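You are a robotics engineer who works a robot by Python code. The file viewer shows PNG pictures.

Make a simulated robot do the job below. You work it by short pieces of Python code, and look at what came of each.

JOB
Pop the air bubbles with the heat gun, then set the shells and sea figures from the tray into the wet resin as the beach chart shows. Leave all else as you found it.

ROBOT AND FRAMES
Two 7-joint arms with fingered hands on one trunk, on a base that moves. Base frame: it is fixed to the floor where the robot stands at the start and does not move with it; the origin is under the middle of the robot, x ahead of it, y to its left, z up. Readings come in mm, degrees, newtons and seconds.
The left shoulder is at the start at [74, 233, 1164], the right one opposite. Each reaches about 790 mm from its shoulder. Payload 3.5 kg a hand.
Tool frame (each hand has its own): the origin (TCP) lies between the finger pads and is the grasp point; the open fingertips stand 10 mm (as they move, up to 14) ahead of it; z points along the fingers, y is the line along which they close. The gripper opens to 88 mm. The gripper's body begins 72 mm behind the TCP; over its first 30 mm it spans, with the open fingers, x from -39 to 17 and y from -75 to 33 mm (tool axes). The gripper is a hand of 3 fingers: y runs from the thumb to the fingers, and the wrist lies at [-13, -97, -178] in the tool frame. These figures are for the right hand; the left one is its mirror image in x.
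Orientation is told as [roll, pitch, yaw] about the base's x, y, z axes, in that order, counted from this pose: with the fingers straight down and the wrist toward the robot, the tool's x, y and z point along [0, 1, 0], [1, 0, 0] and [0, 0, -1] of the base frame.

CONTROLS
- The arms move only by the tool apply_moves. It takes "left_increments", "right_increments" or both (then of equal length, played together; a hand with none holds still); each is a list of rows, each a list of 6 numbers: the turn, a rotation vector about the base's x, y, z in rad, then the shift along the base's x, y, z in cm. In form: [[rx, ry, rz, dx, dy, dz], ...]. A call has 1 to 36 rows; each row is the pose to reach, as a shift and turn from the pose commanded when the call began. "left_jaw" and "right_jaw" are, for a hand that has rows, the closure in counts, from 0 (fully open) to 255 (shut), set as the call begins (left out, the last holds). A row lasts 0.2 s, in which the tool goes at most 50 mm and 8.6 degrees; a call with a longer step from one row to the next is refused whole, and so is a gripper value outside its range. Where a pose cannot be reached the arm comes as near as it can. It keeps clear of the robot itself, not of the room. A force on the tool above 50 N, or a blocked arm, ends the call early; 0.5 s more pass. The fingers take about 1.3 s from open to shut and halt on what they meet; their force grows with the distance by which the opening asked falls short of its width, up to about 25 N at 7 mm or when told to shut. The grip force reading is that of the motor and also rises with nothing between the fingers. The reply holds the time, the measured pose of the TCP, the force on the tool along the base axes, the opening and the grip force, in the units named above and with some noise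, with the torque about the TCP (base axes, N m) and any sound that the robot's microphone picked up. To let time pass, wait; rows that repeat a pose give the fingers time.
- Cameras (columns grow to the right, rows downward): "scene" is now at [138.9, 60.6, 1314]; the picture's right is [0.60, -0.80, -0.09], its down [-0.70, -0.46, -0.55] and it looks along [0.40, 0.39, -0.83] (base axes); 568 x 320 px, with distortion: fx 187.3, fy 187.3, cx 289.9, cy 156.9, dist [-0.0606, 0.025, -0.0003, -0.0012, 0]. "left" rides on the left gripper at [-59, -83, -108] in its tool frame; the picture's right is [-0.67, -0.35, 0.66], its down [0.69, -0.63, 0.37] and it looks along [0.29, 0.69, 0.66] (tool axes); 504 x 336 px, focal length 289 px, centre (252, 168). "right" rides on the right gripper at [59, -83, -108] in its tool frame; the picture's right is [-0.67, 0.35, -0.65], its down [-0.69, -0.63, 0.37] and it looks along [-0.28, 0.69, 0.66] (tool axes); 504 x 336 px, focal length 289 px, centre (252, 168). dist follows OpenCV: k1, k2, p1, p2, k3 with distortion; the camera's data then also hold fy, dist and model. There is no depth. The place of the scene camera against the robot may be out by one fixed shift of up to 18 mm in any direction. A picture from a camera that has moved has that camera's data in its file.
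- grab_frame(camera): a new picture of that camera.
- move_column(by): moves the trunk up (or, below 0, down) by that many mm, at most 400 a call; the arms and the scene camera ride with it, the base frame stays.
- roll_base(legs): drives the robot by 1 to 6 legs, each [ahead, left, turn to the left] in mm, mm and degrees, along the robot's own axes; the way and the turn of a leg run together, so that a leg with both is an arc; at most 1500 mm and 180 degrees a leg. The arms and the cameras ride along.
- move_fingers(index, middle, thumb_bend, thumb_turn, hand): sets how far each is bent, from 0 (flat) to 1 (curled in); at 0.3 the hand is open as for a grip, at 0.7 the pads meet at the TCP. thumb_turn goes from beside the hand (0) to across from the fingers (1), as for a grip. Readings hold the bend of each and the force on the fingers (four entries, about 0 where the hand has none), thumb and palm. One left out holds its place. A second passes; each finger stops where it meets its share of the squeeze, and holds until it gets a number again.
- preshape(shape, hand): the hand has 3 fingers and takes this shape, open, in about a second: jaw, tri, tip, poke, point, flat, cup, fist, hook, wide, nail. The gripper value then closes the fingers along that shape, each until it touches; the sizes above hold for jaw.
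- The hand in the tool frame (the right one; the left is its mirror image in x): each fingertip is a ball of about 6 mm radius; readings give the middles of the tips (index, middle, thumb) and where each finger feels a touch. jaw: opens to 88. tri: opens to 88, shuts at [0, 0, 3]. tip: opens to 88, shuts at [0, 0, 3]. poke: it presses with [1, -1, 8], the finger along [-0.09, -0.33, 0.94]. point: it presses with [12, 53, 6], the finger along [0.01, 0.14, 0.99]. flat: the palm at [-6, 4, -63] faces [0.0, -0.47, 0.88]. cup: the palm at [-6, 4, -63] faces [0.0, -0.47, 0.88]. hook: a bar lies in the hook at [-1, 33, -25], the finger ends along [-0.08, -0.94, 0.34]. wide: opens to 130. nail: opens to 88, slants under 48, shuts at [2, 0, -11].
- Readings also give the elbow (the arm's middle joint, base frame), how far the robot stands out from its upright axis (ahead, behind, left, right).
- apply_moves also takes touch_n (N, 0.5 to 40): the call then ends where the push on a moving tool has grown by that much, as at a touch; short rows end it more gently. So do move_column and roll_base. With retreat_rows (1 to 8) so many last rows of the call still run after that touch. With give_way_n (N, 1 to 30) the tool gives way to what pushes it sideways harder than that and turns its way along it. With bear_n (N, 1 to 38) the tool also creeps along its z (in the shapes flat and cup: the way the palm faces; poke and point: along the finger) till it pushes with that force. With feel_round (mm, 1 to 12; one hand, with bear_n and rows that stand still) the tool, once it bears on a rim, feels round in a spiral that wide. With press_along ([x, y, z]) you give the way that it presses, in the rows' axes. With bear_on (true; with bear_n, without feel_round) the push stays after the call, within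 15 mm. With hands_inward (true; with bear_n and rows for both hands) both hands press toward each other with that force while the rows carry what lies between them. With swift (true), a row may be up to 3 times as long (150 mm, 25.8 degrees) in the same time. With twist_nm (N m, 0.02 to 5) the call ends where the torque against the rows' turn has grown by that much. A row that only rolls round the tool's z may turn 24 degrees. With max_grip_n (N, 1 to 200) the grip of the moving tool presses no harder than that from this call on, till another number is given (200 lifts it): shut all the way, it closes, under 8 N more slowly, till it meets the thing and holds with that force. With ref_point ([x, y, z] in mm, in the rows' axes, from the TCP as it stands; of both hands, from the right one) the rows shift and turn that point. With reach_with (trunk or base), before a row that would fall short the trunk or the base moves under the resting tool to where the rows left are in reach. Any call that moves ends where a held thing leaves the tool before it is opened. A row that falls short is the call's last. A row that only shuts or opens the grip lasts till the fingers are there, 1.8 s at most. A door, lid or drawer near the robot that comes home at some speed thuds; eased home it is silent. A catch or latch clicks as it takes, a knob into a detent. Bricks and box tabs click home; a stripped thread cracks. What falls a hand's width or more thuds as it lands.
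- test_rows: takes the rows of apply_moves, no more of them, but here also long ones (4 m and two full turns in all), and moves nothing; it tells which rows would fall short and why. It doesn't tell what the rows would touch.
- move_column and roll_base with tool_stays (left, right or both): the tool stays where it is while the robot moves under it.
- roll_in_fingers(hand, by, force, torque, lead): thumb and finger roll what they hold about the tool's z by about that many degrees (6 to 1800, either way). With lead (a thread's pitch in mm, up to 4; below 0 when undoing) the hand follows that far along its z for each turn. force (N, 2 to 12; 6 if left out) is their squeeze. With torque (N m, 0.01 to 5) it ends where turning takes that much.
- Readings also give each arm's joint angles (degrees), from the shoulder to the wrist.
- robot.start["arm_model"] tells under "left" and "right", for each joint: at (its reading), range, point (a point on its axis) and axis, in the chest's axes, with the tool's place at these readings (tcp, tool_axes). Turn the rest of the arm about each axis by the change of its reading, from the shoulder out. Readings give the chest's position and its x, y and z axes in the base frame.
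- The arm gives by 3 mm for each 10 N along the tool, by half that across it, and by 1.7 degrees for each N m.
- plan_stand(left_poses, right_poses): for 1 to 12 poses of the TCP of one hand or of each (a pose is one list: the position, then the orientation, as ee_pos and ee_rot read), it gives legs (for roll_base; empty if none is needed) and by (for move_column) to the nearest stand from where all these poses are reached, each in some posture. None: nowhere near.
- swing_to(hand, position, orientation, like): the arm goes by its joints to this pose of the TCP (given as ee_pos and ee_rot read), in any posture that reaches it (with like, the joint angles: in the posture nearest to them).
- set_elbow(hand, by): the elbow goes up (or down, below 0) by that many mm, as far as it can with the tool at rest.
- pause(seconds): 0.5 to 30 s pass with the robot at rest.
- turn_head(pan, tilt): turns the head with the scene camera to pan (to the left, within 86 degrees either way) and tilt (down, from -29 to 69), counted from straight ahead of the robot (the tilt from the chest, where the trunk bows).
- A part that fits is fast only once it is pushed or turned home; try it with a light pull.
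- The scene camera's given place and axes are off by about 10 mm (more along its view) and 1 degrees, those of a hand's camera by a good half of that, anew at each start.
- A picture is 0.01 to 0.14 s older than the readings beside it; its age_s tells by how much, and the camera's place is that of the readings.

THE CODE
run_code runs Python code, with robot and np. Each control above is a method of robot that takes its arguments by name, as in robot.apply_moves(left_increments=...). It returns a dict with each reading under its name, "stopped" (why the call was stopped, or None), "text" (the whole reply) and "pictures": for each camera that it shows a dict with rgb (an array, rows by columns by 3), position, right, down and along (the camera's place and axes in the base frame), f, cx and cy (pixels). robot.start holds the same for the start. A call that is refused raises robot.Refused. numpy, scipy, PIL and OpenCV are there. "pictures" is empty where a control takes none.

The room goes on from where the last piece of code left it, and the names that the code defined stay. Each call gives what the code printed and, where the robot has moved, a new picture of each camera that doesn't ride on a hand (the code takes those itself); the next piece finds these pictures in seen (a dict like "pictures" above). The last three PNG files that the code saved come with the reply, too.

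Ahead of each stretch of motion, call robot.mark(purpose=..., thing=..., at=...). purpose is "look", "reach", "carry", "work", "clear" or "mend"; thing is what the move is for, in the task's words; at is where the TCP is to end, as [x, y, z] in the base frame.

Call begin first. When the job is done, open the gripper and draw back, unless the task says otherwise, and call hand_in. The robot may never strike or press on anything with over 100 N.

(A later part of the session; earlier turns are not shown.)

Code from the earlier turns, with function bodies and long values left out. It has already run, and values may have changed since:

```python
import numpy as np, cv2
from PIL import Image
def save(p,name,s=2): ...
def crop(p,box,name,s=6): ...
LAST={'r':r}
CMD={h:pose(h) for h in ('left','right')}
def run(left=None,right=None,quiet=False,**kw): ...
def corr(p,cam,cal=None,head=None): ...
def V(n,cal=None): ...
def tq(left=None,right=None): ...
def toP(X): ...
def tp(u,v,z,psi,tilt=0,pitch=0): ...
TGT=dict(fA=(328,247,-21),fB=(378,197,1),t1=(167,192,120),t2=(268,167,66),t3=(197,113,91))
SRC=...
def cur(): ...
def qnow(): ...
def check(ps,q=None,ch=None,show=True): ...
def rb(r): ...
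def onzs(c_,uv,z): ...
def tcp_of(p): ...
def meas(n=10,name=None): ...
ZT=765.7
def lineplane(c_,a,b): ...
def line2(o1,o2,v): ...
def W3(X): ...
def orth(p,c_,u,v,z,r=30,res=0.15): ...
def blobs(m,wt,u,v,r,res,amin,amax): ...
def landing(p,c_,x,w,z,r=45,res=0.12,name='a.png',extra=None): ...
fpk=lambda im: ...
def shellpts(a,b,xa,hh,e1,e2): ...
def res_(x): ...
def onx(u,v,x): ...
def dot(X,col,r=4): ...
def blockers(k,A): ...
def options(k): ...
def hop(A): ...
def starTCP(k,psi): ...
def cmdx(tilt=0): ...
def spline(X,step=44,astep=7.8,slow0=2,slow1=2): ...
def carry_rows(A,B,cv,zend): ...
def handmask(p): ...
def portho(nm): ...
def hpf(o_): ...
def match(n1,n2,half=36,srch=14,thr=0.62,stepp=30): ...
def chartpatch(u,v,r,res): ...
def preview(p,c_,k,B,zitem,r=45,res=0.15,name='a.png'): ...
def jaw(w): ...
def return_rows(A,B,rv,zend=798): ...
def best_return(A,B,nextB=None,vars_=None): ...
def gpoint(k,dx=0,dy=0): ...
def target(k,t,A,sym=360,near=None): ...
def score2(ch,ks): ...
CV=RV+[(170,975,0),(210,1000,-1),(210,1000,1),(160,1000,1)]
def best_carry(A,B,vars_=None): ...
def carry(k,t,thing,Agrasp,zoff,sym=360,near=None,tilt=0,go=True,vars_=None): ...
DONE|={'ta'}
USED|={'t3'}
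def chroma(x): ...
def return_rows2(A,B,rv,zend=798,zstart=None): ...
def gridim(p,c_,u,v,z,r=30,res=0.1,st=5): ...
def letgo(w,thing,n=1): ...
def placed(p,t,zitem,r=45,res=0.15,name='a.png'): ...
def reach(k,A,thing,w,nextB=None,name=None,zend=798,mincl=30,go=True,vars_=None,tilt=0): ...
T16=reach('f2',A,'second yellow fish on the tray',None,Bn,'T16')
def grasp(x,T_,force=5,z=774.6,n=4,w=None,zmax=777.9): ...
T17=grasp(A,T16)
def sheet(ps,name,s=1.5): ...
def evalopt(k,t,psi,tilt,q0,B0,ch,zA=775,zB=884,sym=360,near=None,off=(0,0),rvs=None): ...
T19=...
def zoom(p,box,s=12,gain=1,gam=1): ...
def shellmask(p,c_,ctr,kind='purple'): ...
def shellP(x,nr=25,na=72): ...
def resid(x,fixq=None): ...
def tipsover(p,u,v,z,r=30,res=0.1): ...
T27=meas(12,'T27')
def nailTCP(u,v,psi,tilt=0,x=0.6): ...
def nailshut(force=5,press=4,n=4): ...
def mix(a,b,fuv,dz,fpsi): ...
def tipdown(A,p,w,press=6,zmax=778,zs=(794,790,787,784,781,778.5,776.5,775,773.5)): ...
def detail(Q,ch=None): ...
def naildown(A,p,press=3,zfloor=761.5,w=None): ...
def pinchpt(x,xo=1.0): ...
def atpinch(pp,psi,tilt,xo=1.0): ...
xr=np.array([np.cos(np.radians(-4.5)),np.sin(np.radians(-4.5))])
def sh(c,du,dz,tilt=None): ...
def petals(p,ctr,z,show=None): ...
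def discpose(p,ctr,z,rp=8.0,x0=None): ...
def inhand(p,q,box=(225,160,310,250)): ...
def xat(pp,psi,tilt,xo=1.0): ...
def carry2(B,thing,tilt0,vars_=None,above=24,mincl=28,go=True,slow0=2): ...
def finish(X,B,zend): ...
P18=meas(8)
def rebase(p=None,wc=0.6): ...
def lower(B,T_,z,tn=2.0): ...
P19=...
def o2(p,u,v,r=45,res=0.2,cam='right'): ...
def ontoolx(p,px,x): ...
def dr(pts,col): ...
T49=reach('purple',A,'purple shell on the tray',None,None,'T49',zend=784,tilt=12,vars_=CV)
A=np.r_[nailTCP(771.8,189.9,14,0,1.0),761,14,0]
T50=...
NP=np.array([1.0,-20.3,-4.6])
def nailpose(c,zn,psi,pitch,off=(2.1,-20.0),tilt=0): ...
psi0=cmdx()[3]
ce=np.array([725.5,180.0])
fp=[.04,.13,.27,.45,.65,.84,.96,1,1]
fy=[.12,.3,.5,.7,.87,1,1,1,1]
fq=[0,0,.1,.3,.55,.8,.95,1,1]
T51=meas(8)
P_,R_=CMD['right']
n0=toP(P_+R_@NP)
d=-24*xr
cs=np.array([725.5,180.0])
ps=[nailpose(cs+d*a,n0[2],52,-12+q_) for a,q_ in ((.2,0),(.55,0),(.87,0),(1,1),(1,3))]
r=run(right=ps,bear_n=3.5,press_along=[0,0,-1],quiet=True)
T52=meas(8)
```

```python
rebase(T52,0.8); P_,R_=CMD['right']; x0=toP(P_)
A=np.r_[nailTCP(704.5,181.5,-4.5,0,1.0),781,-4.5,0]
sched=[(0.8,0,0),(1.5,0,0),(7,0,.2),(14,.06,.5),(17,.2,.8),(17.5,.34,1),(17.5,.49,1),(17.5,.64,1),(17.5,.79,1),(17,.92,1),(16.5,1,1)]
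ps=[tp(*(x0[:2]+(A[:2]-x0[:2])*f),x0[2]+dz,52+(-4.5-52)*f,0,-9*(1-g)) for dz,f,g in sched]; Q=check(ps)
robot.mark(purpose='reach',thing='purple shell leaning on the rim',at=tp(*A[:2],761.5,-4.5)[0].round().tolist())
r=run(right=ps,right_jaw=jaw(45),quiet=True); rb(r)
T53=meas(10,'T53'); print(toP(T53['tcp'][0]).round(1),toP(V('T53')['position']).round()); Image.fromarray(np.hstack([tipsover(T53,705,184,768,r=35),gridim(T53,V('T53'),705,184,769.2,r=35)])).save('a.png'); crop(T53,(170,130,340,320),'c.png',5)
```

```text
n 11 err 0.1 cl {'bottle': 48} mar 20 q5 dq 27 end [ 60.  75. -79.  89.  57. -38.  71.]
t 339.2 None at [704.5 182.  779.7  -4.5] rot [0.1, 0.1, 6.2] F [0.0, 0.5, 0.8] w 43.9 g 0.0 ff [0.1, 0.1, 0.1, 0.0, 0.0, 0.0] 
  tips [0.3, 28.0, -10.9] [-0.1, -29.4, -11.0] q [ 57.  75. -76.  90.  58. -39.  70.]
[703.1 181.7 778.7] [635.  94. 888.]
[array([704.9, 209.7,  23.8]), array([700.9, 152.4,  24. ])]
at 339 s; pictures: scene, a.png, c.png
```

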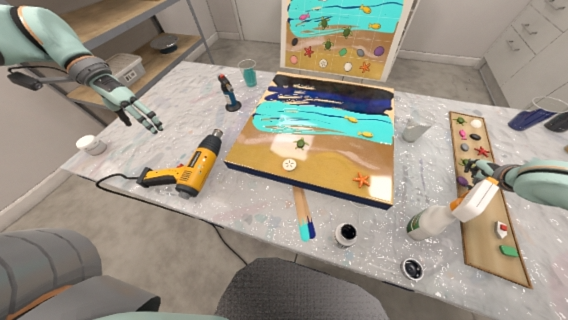

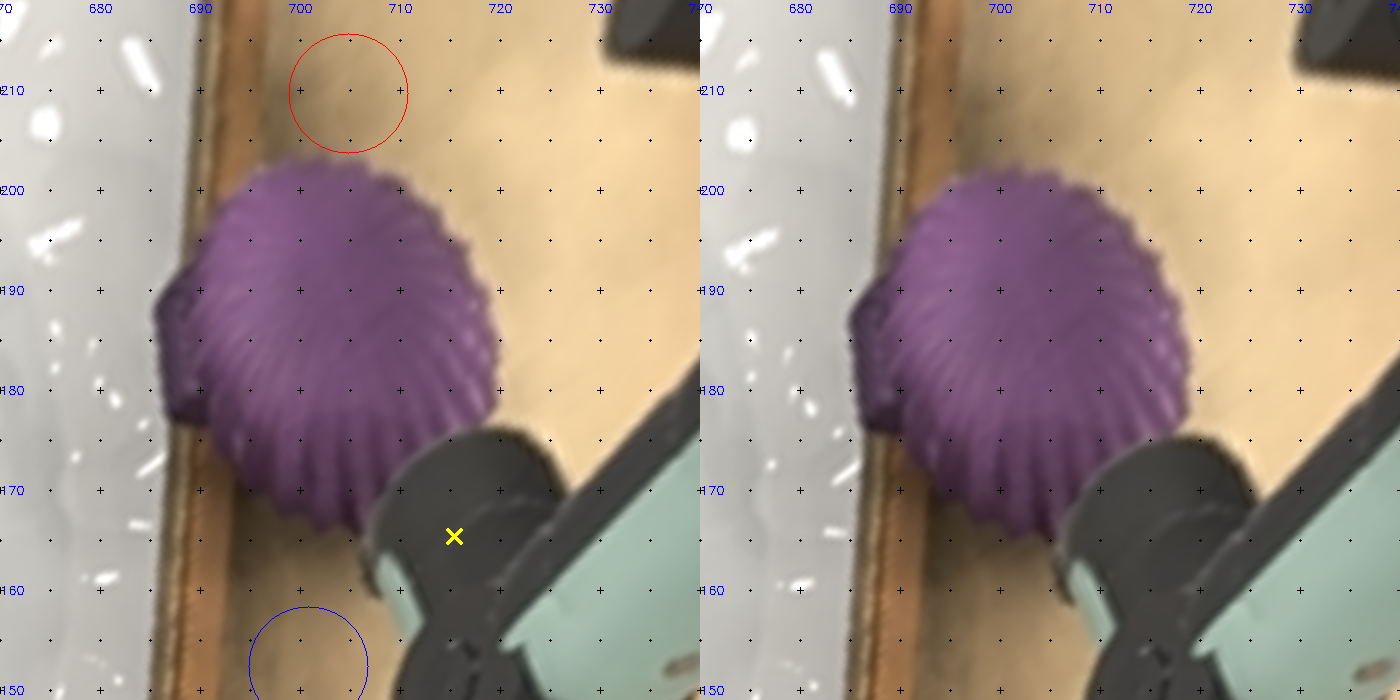

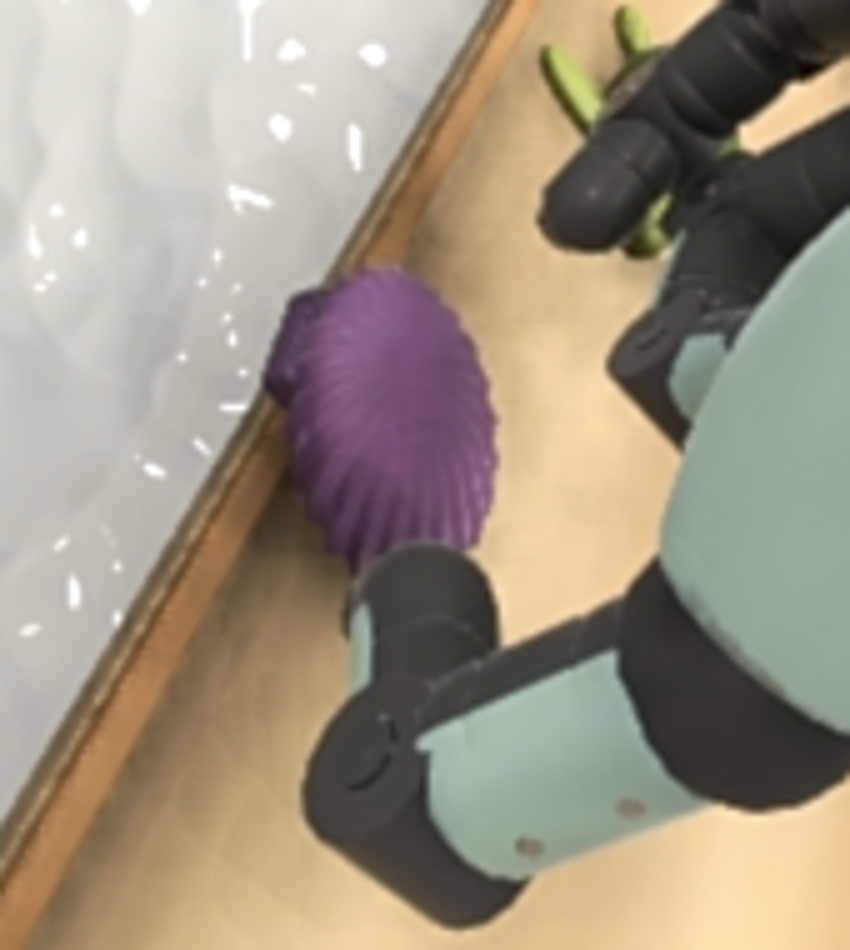

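```python
SRC['purple']=(703.5,182.8,184)
A=np.r_[nailTCP(702.3,182.8,-4.5,0,1.0),761,-4.5,0]
if naildown(A,T53,press=2.5):
    T54=nailshut(force=2.5,press=2.5,n=5); Image.fromarray(tipsover(T54,705,184,768,r=35)).save('a.png'); crop(T54,(170,130,340,320),'c.png',5)
```

```text
resync right
t 341.4 stopped in row 9 (right hand): the force on the tool changed by as much as was asked; the commanded pose now lies on the row's line, as far along as the tool got at [702.4 182.1 761.2  -4.5] rot [0.1, 0.1, 6.2] F [-1.0, -0.1, 1.2] w 43.9 g 0.0 ff [0.6, 0.1, 0.0, 0.0, 0.6, 0.1] 
  tips [0.3, 28.0, -10.9] [-0.1, -29.4, -11.0] q [ 57.  73. -77.  88.  55. -38.  71.]
  >> right_touch: [[2.8, 25.4, -4.4], -, [-3.3, -24.7, -4.8]]
t 342.2 None at [702.4 181.9 761.5  -4.3] rot [0.0, 0.1, 6.4] F [1.9, 0.6, 2.9] w 44.0 g 0.1 ff [3.2, 0.0, 0.0, 0.0, 0.0, 0.0] 
  tips [-0.5, 28.1, -9.6] [0.9, -28.8, -11.1] q [ 57.  73. -77.  88.  55. -37.  71.]
  >> right_touch: [[4.0, 27.0, -3.9], -, -]
t 344.6 None at [702.7 182.  760.8  -4.4] rot [0.0, 0.0, 6.3] F [0.9, 0.5, 2.3] w 31.1 g 2.6 ff [4.8, 0.1, 0.1, 0.0, 2.9, 0.0] 
  tips [1.2, 20.1, -11.1] [1.0, -22.9, -12.3] q [ 57.  73. -77.  87.  55. -37.  71.]
  >> right_touch: [[2.7, 17.4, -6.4], -, [0.6, -17.6, -10.6]]
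['right_mean force: [0.58, -0.29, 2.48]', 'right_bend: [0.67, 0.96, 0.45, 1.0]']
[703.5 182.5 761. ]
[array([703.8, 202.6,   6.4]), array([700.7, 159.7,   7.6])]
at 345 s; pictures: scene, a.png, c.png
```

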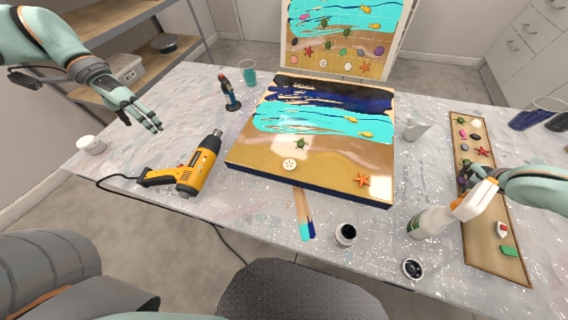

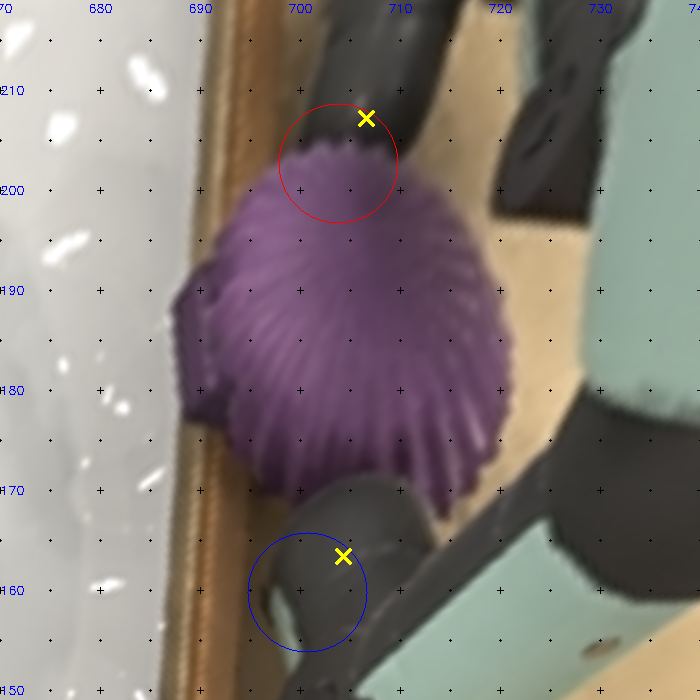

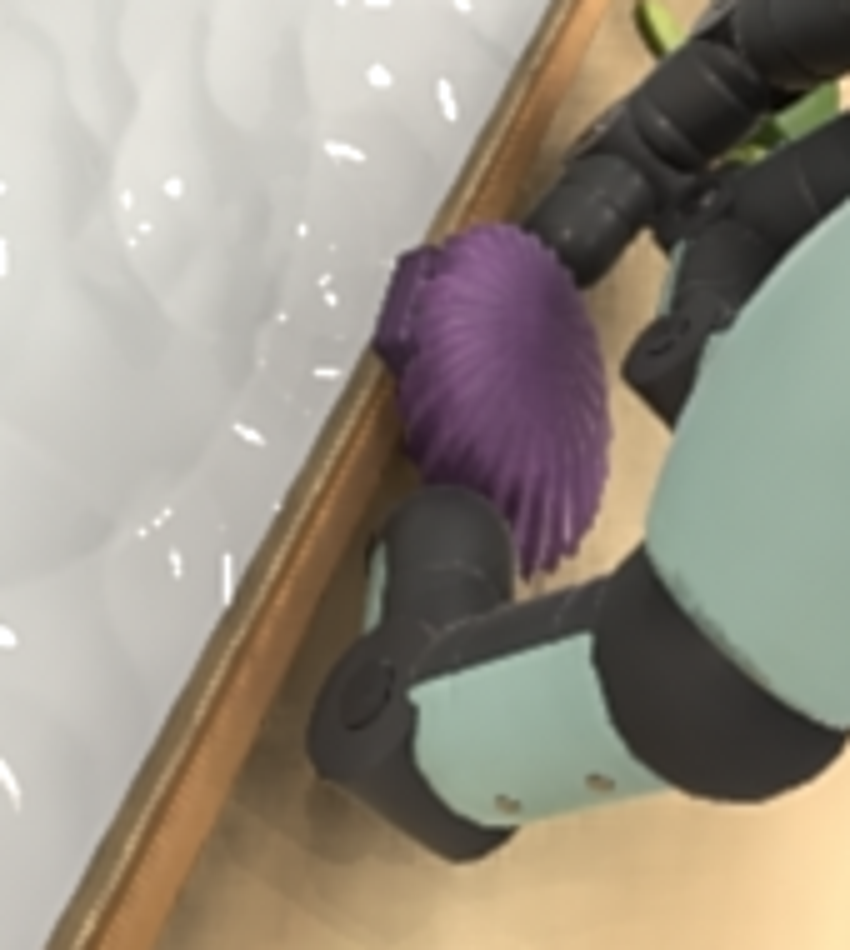

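```python
rebase(T54); c0=cmdx(0)
robot.mark(purpose='carry',thing='purple shell',at=tp(416,112,869,15,0)[0].round().tolist())
r=run(right=[sh(c0,0,2),sh(c0,0,6),sh(c0,0,9.5)],quiet=True); rb(r); T55=meas(8)
if not r['stopped']:
    r=robot.pause(seconds=2); LAST['r']=r; rb(r); T56=meas(8)
    Image.fromarray(np.vstack([inhand(T54,T55),inhand(T55,T56)])).save('a.png')
else: crop(T55,(170,130,340,320),'c.png',5)
```

```text
t 345.6 None at [703.6 182.4 770.8  -4.4] rot [0.0, 0.1, 6.3] F [-0.2, 0.2, -0.3] w 30.6 g 2.4 ff [2.4, 0.0, 0.0, 0.0, 2.5, 0.0] 
  tips [1.0, 20.1, -9.7] [1.0, -22.9, -12.3] q [ 58.  74. -77.  89.  56. -38.  71.]
  >> right_touch: [[0.3, 15.8, -9.3], -, [1.3, -17.4, -10.7]]
t 347.6 None at [703.6 182.3 770.5  -4.4] rot [0.0, 0.1, 6.3] F [0.3, 0.0, 0.6] w 30.6 g 3.0 ff [2.6, 0.0, 0.0, 0.0, 2.6, 0.1] 
  tips [1.0, 20.1, -9.7] [1.0, -22.9, -12.3] q [ 58.  74. -77.  89.  56. -38.  71.]
  >> right_touch: [[1.0, 15.8, -9.1], -, [0.3, -18.3, -11.0]]
at 348 s; pictures: scene, a.png
```

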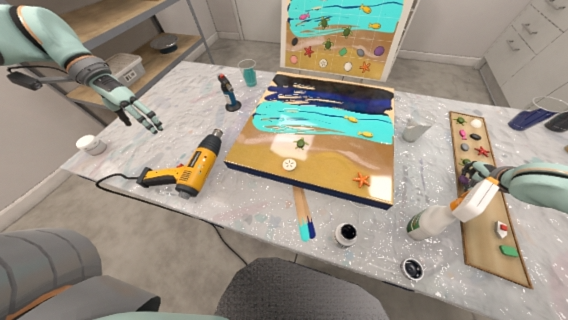

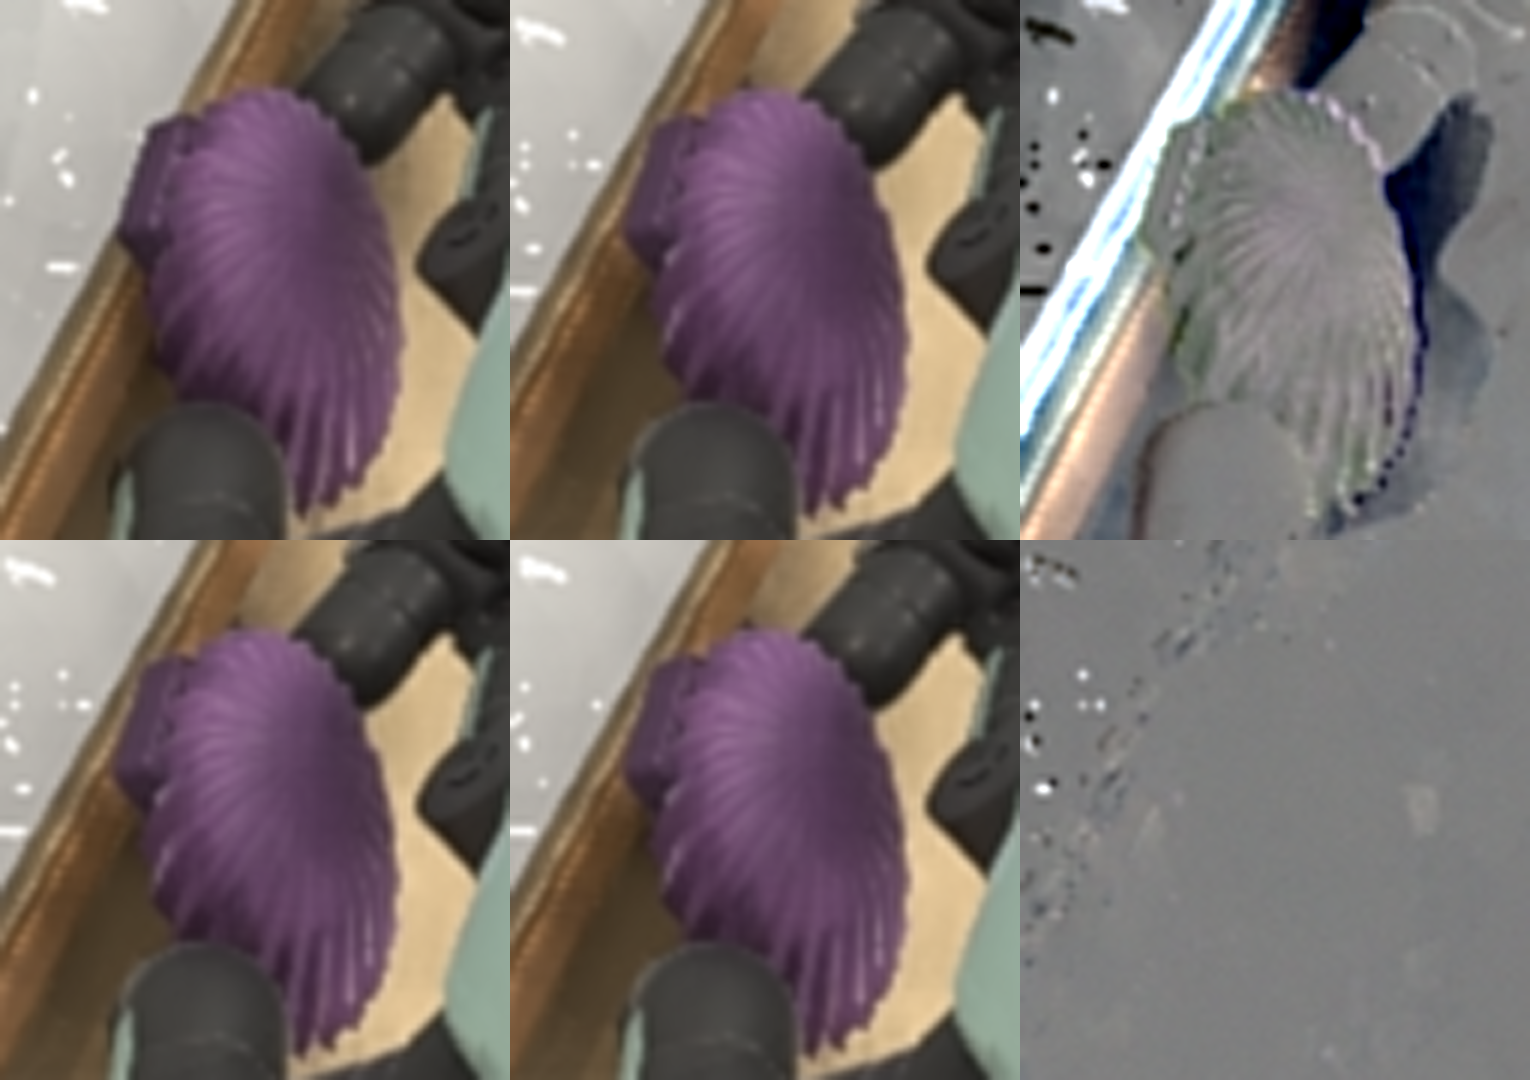

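```python
rebase(T56); B=xat([414.1,111.7,879.7],15.6,-7)
P20=carry2(B,'purple shell',0)
if P20 is not None:
    save(P20,'b.png',2); preview(P20,corr(P20,'right'),'purple',B,9.5+11-3.8+1)
```

```text
(210, 975, 0) c 29 cl 33 mar 29
n 14 err 0.0 cl {'bottle': 30, 'panel': 69} mar 23 q4 dq 7 end [ 83.  54. -83. 120.  68. -86. 102.]
every row is in reach [416.4 112.3 868.7  15.6  -7. ]
t 351.2 None at [418.  110.8 893.   15.9] rot [-7.1, -0.2, 26.6] F [-0.9, 0.7, 0.0] w 29.9 g 2.6 ff [2.1, 0.0, 0.0, 0.0, 1.9, 0.0] 
  tips [1.0, 20.1, -9.7] [1.0, -22.9, -12.3] q [ 83.  55. -82. 121.  67. -87. 101.]
  >> right_touch: [[0.9, 16.6, -8.4], -, [1.0, -18.1, -10.5]]
[417.2 110.6 891.8]
at 351 s; pictures: scene, b.png, a.png
```

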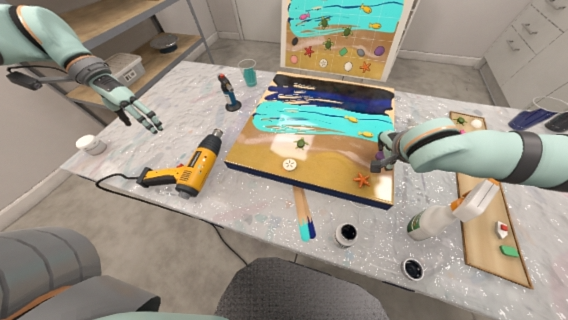

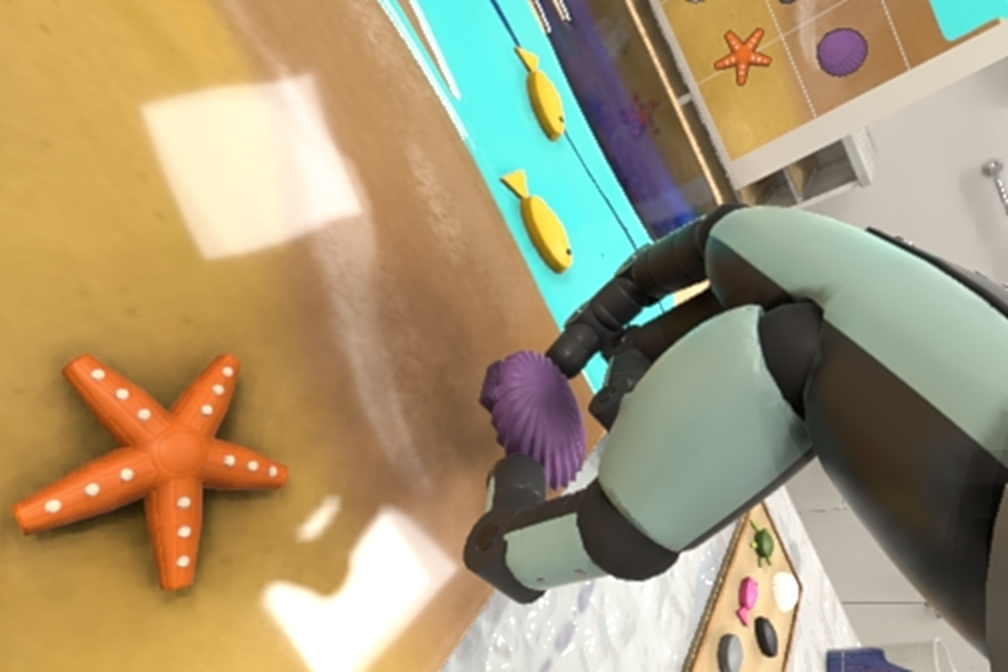

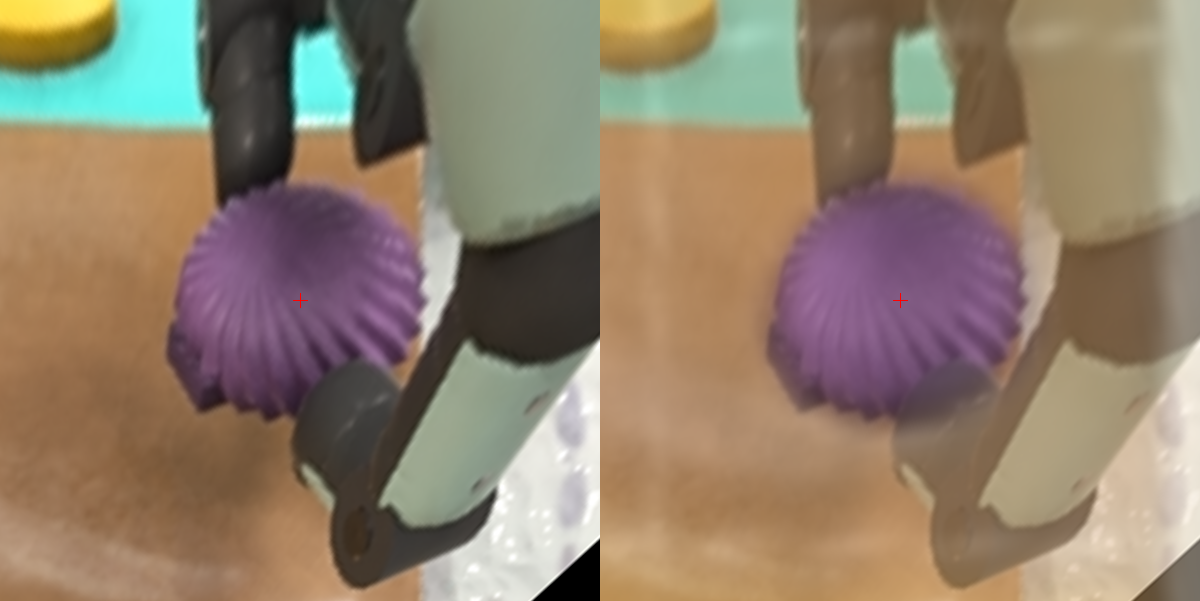

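```python
P20b=meas(20)
def enh2(a):
    a=a.astype(np.float32); g=cv2.GaussianBlur(a,(0,0),25); return np.clip(g+2.2*(a-g),0,255).astype(np.uint8)
Image.fromarray(np.vstack([np.hstack([enh2(chartpatch(*TGT[k][:2],26,0.13)) for k in ('purple','scallop','white')]),np.hstack([cv2.resize(enh2(zoom(P20b,(404,10,438,44),12)),(400,400)),cv2.resize(enh2(zoom(P18,(405,33,439,67),12)),(400,400)),cv2.resize(enh2(zoom(P19,(419,27,453,61),12)),(400,400))])])).save('a.png')
```

```text
Traceback (most recent call last):
  File "code260", line 4, in <module>
    Image.fromarray(np.vstack([np.hstack([enh2(chartpatch(*TGT[k][:2],26,0.13)) for k in ('purple','scallop','white')]),np.hstack([cv2.resize(enh2(zoom(P20b,(404,10,438,44),12)),(400,400)),cv2.resize(enh2(zoom(P18,(405,33,439,67),12)),(400,400)),cv2.resize(enh2(zoom(P19,(419,27,453,61),12)),(400,400))])])).save('a.png')
                               ~~~~~~~~~^^^^^^^^^^^^^^^^^^^^^^^^^^^^^^^^^^^^^^^^^^^^^^^^^^^^^^^^^^^^^^^^^^^^^^^^^^^^^^^
ValueError: all the input array dimensions except for the concatenation axis must match exactly, but along dimension 0, the array at index 0 has size 401 and the array at index 1 has size 400
at 351 s; pictures: none, as the robot has not moved
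```

```python
rs=lambda a: cv2.resize(a,(400,400))
Image.fromarray(np.vstack([np.hstack([rs(enh2(chartpatch(*TGT[k][:2],26,0.13))) for k in ('purple','scallop','white')]),np.hstack([rs(enh2(zoom(P20b,(404,10,438,44),12))),rs(enh2(zoom(P18,(405,33,439,67),12))),rs(enh2(zoom(P19,(419,27,453,61),12)))])])).save('a.png')
```

```text
at 351 s; pictures: a.png
```

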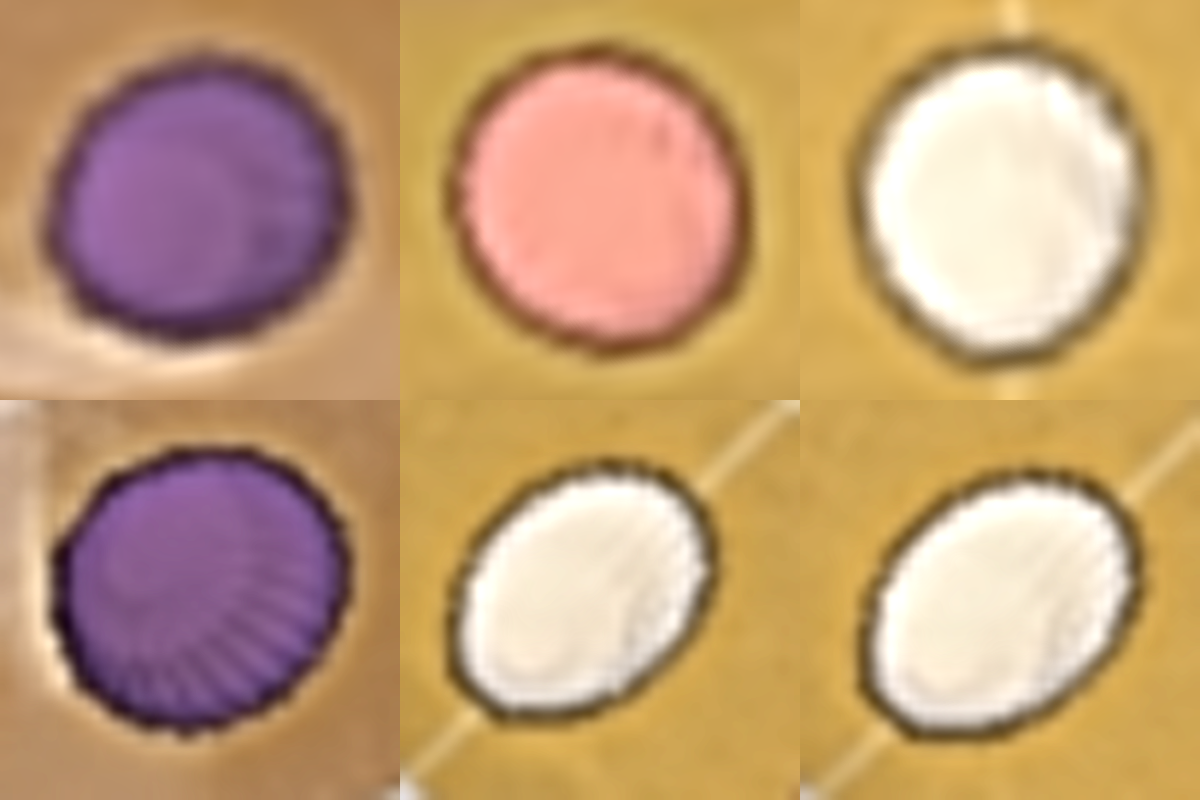

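```python
zz=lower(B,P20,868.4)
if 867.3<zz<871:
    P21=letgo(43,'purple shell'); placed(P21,'purple',1); save(P21,'b.png',2)
```

```text
t 352.7 None at [415.1 111.6 869.9  15.9] rot [-7.1, -0.2, 26.6] F [0.4, -0.2, 0.0] w 29.9 g 2.5 ff [2.0, 0.0, 0.1, 0.0, 2.0, 0.0] 
  tips [1.0, 20.1, -9.7] [1.0, -22.9, -12.3] q [ 80.  53. -82. 119.  63. -86. 101.]
  >> right_touch: [[1.1, 16.0, -7.5], -, [0.5, -17.6, -10.2]]
z 868.6 [415.7 111.5 867.8]
t 354.1 None at [415.1 111.3 869.9  15.9] rot [-7.1, -0.2, 26.6] F [0.9, 0.5, 1.4] w 42.7 g 0.1 ff [0.1, 0.1, 0.0, 0.0, 0.0, 0.0] 
  tips [-0.9, 27.7, -9.9] [-0.4, -28.0, -12.8] q [ 80.  53. -82. 119.  63. -86. 101.]
at 354 s; pictures: scene, a.png, b.png
```

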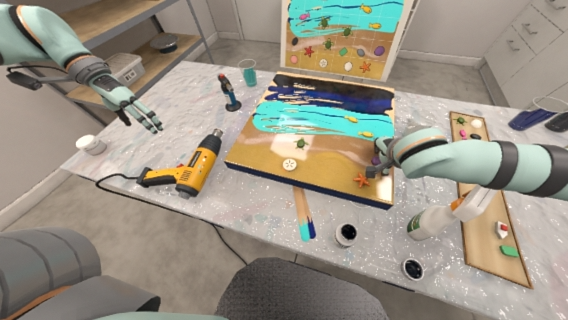

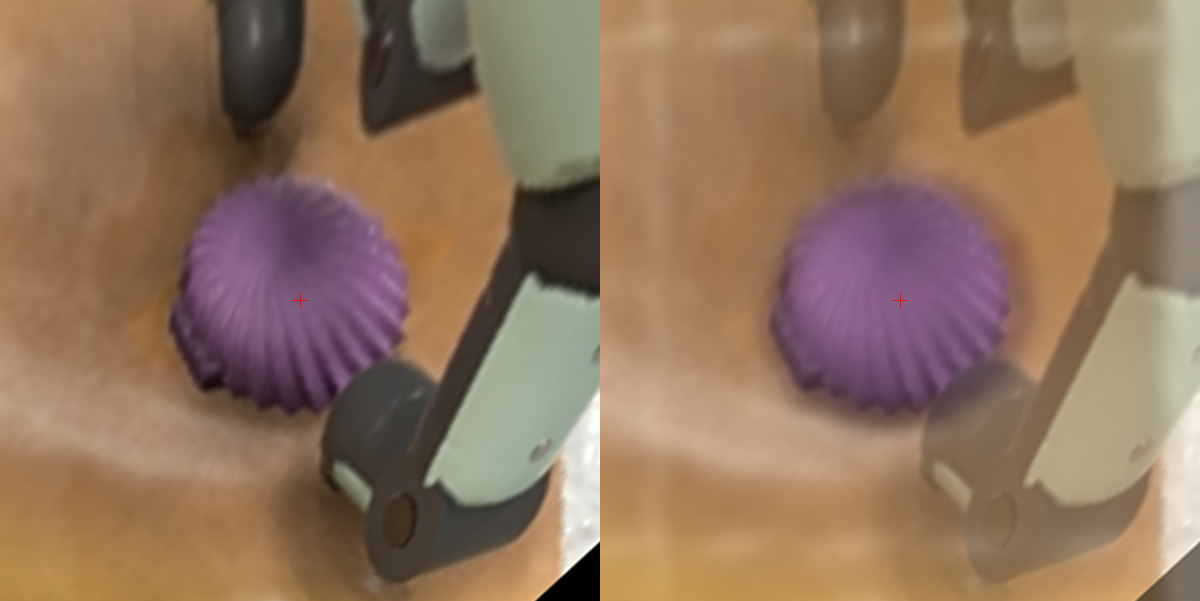

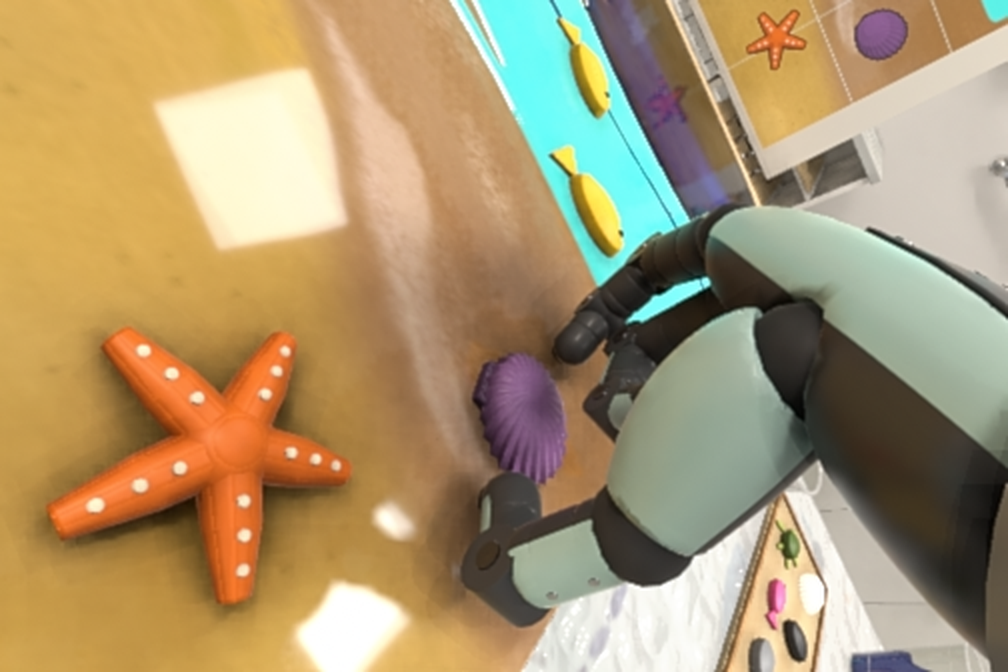

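```python
DONE.add('purple'); USED.add('purple')
ims=[]
for p in (T16,T17,T19,T27):
    c_=corr(p,'right'); print((toP(c_['position'])-[772,20,766]).round()); ims.append(gridim(p,c_,772,28,765.7,r=52,res=0.16))
Image.fromarray(np.vstack([np.hstack(ims[:2]),np.hstack(ims[2:])])).save('a.png')
Image.fromarray(np.hstack([zoom(T19,(300,262,360,325),10),zoom(T27,(212,255,295,336),10)[:630],zoom(T17,(185,273,215,336),10)])).save('b.png')
```

```text
[-28. -92. 143.]
[-34. -94. 118.]
[-91. 188. 131.]
[-107.  175.  189.]
at 354 s; pictures: a.png, b.png
```

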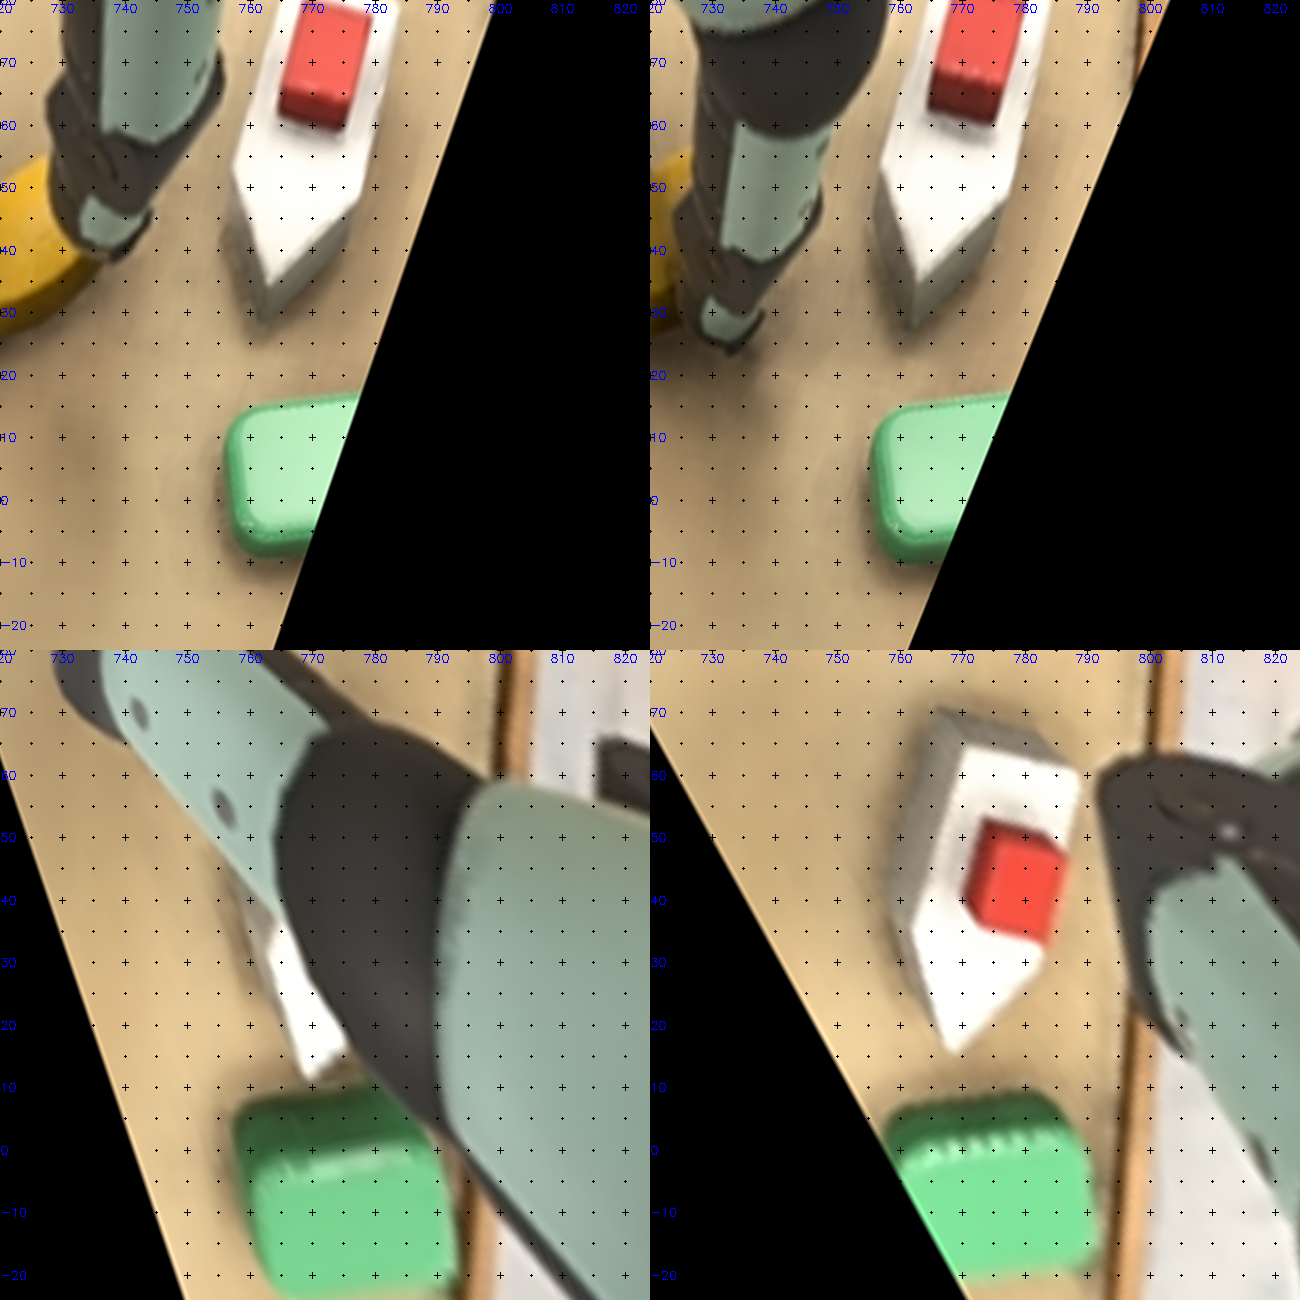

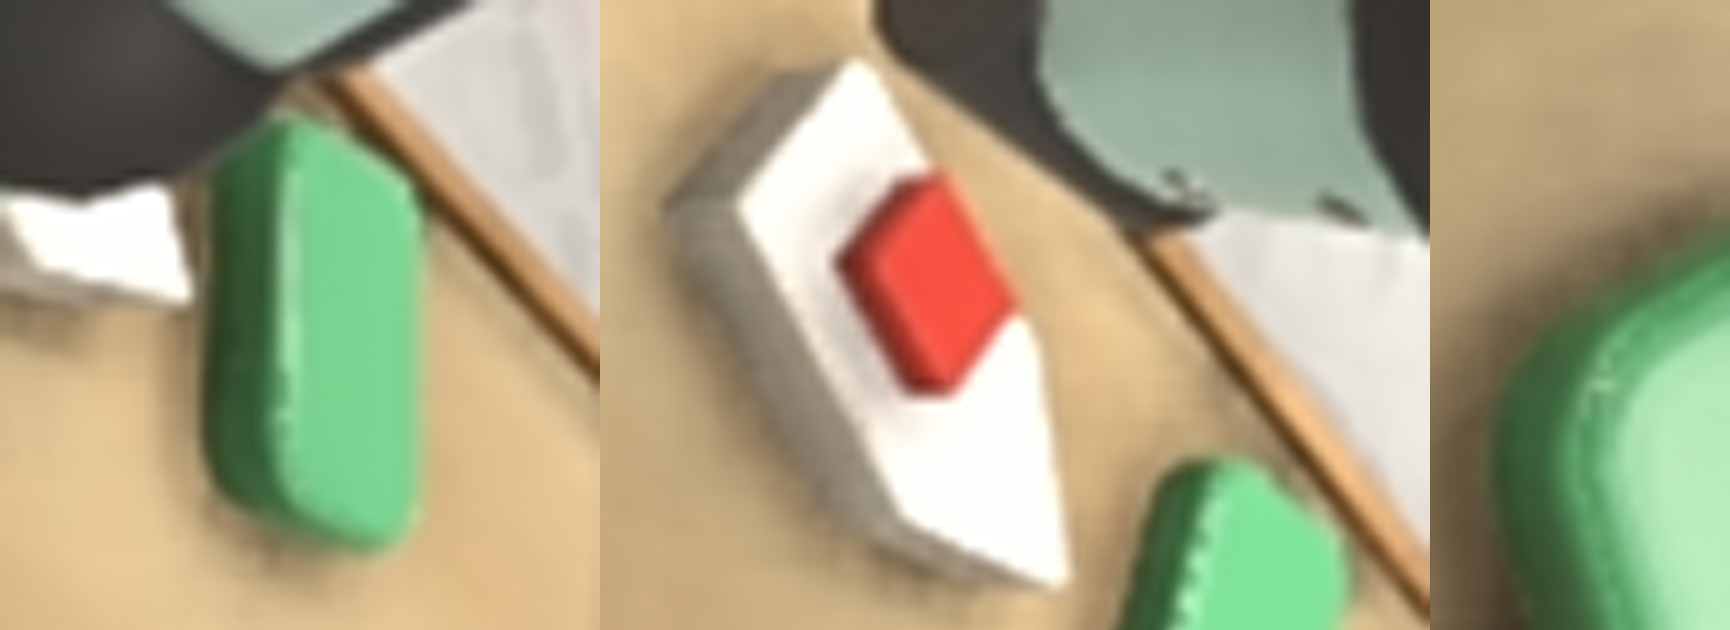

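```python
SRC['glass']=(771.7,0,6)
A=np.r_[gpoint('glass',0.5,0),775,6,0]; Bn=target('glass','glass',A,180,45); print(Bn)
T57=reach('glass',A,'green sea glass on the tray',None,Bn,'T57',zend=799,tilt=-7,vars_=CV)
if T57 is not None:
    r=robot.preshape(shape='tip',hand='right'); LAST['r']=r; rb(r)
    T58=meas(10,'T58'); print(toP(T58['tcp'][0]).round(1),toP(V('T58')['position']).round()); save(T58,'b.png',2)
    Image.fromarray(np.hstack([landing(T58,V('T58'),A,29,772.5,r=42,name=None),gridim(T58,V('T58'),772,5,772.5,r=35)])).save('a.png')
```

```text
[267.75355339  92.85355339 881.3         45.           0.        ]
(210, 975, 0) c 21 cl 70 mar 29 then [27. 27. 34.]
n 17 err 0.3 cl {'bottle': 54, 'panel': 55} mar 24 q4 dq 27 end [ 41. 105. -81. 115.  16. -14.  89.]
every row is in reach
t 358.1 None at [771.7   0.  802.5   6. ] rot [0.0, -0.2, 16.7] F [0.5, -0.2, 0.5] w 43.0 g 0.0 ff [0.0, 0.1, 0.1, 0.0, 0.1, 0.1] 
  tips [-0.9, 27.7, -9.9] [-0.4, -28.0, -12.8] q [ 39. 106. -79. 116.  15. -14.  90.]
[ 7.713e+02 -7.000e-01  8.016e+02]
t 359.0 None at [7.718e+02 3.000e-01 8.027e+02 6.000e+00] rot [-0.1, -0.2, 16.7] F [0.6, 0.2, 0.6] w 82.2 g 0.1 ff [0.1, 0.0, 0.0, 0.0, 0.0, 0.0] 
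  tips [0.7, 47.9, 1.9] [0.7, -49.6, 1.7] q [ 39. 106. -79. 116.  16. -14.  90.]
[ 7.714e+02 -4.000e-01  8.018e+02] [ 720. -100.  911.]
at 359 s; pictures: scene, b.png, a.png
```

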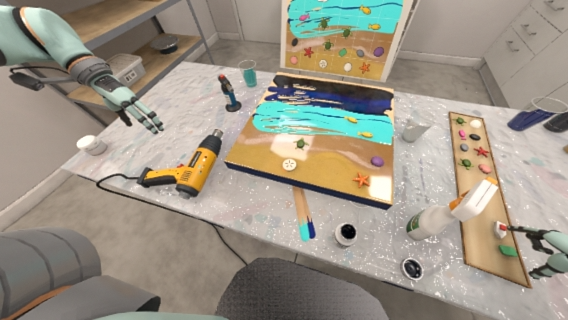

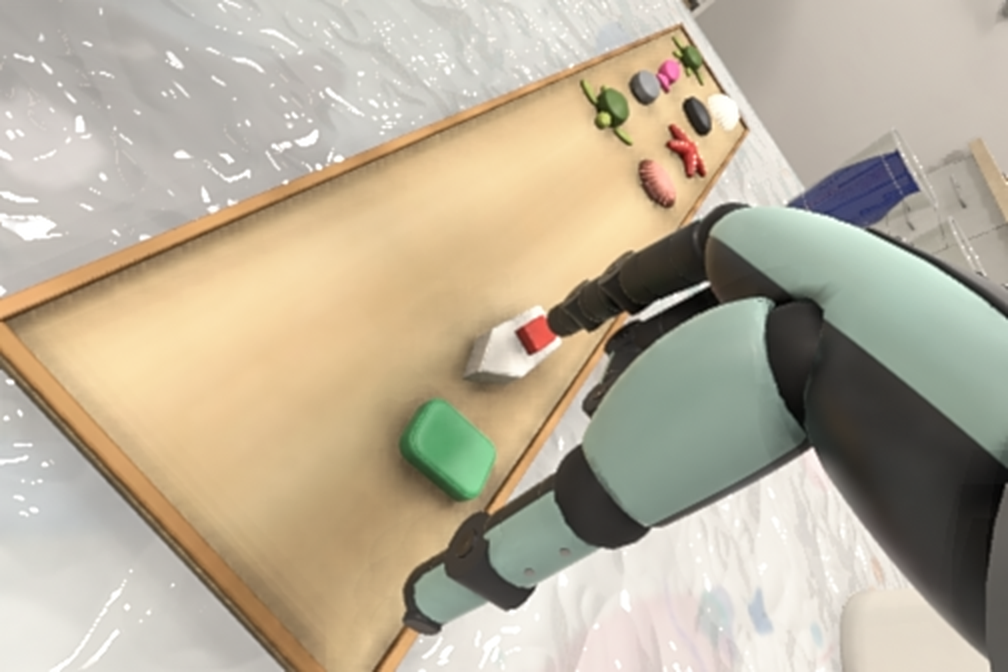

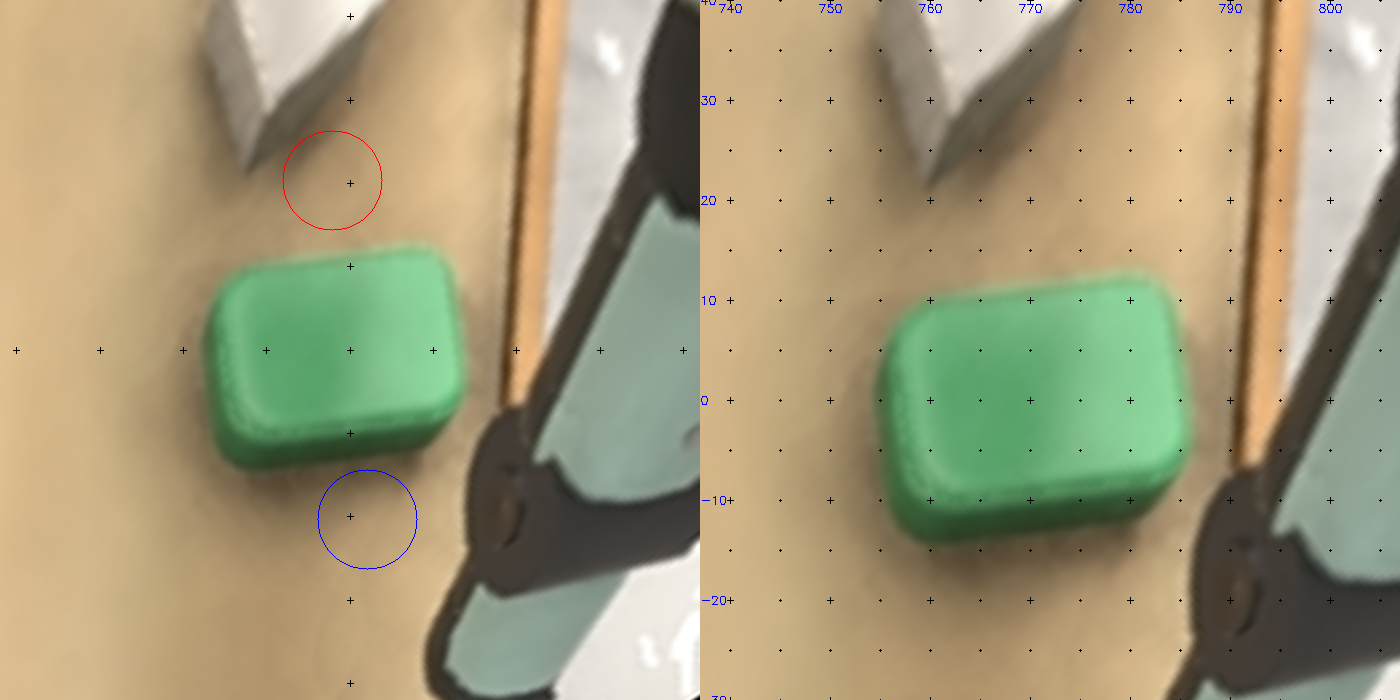

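```python
p=meas(10); c_=corr(p,'right'); print(cur(),cmdx(0),toP(p['tcp'][0]))
A=np.array([771.7,0.5,775,7,0])
im=landing(p,c_,A,28,ZT+6,r=55,res=0.14,name='a.png')
Image.fromarray(p['rgb']).resize((1008,672)).save('b.png')
print(SRC,TGT,DONE,USED)
```

```text
[7.71777010e+02 3.12203137e-01 8.02700000e+02 6.00000000e+00] [7.72197261e+02 5.22642316e-02 7.99000000e+02 6.00000000e+00
 0.00000000e+00] [ 7.71411481e+02 -3.74894819e-01  8.01789908e+02]
{'f1': (710, -16.3, 87.5), 'f2': (725.9, 36.9, 41.5), 'glass': (771.7, 0, 6), 'boat': (768, 49.5, 255.4), 'ta': (720.8, 121.8, 85.4), 'purple': (703.5, 182.8, 184), 'dollar': (624.7, 307.5, 20), 'ostar': (776.4, 194.6, 27.4), 'tb': (729.9, 259.3, 274), 'scallop': (783, 251.5, 268), 'grey': (737, 329, 82), 'rstar': (790, 325, 89), 'pfish': (741, 395.5, 91), 'black': (782, 390, 0), 'tc': (745, 466, 84), 'white': (797, 463, 62)} {'fA': (328, 246.8, -20.6), 'fB': (378, 197.2, 1), 't1': (167.2, 192.4, 120), 't2': (267.6, 167.2, 66), 't3': (197.2, 113.2, 91), 'glass': (267.4, 92.5, 45), 'boat': (153.6, 276.2, 1.5), 'purple': (416.3, 112.3, 204), 'dollar': (186.9, 35.8, 36), 'ostar': (378.2, 43.4, 46), 'scallop': (42.7, 35.9, 311), 'grey': (342.5, 98.2, 150), 'rstar': (111.6, 77.3, 3.5), 'pfish': (72.4, 206.8, 197), 'black': (42.2, 112.1, 58), 'white': (302.1, 36.1, 263)} {'purple', 'ostar', 'ta', 'dollar', 'f1', 'f2'} {'purple', 't3', 'ostar', 'fB', 'dollar', 'fA'}
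at 359 s; pictures: a.png, b.png
```

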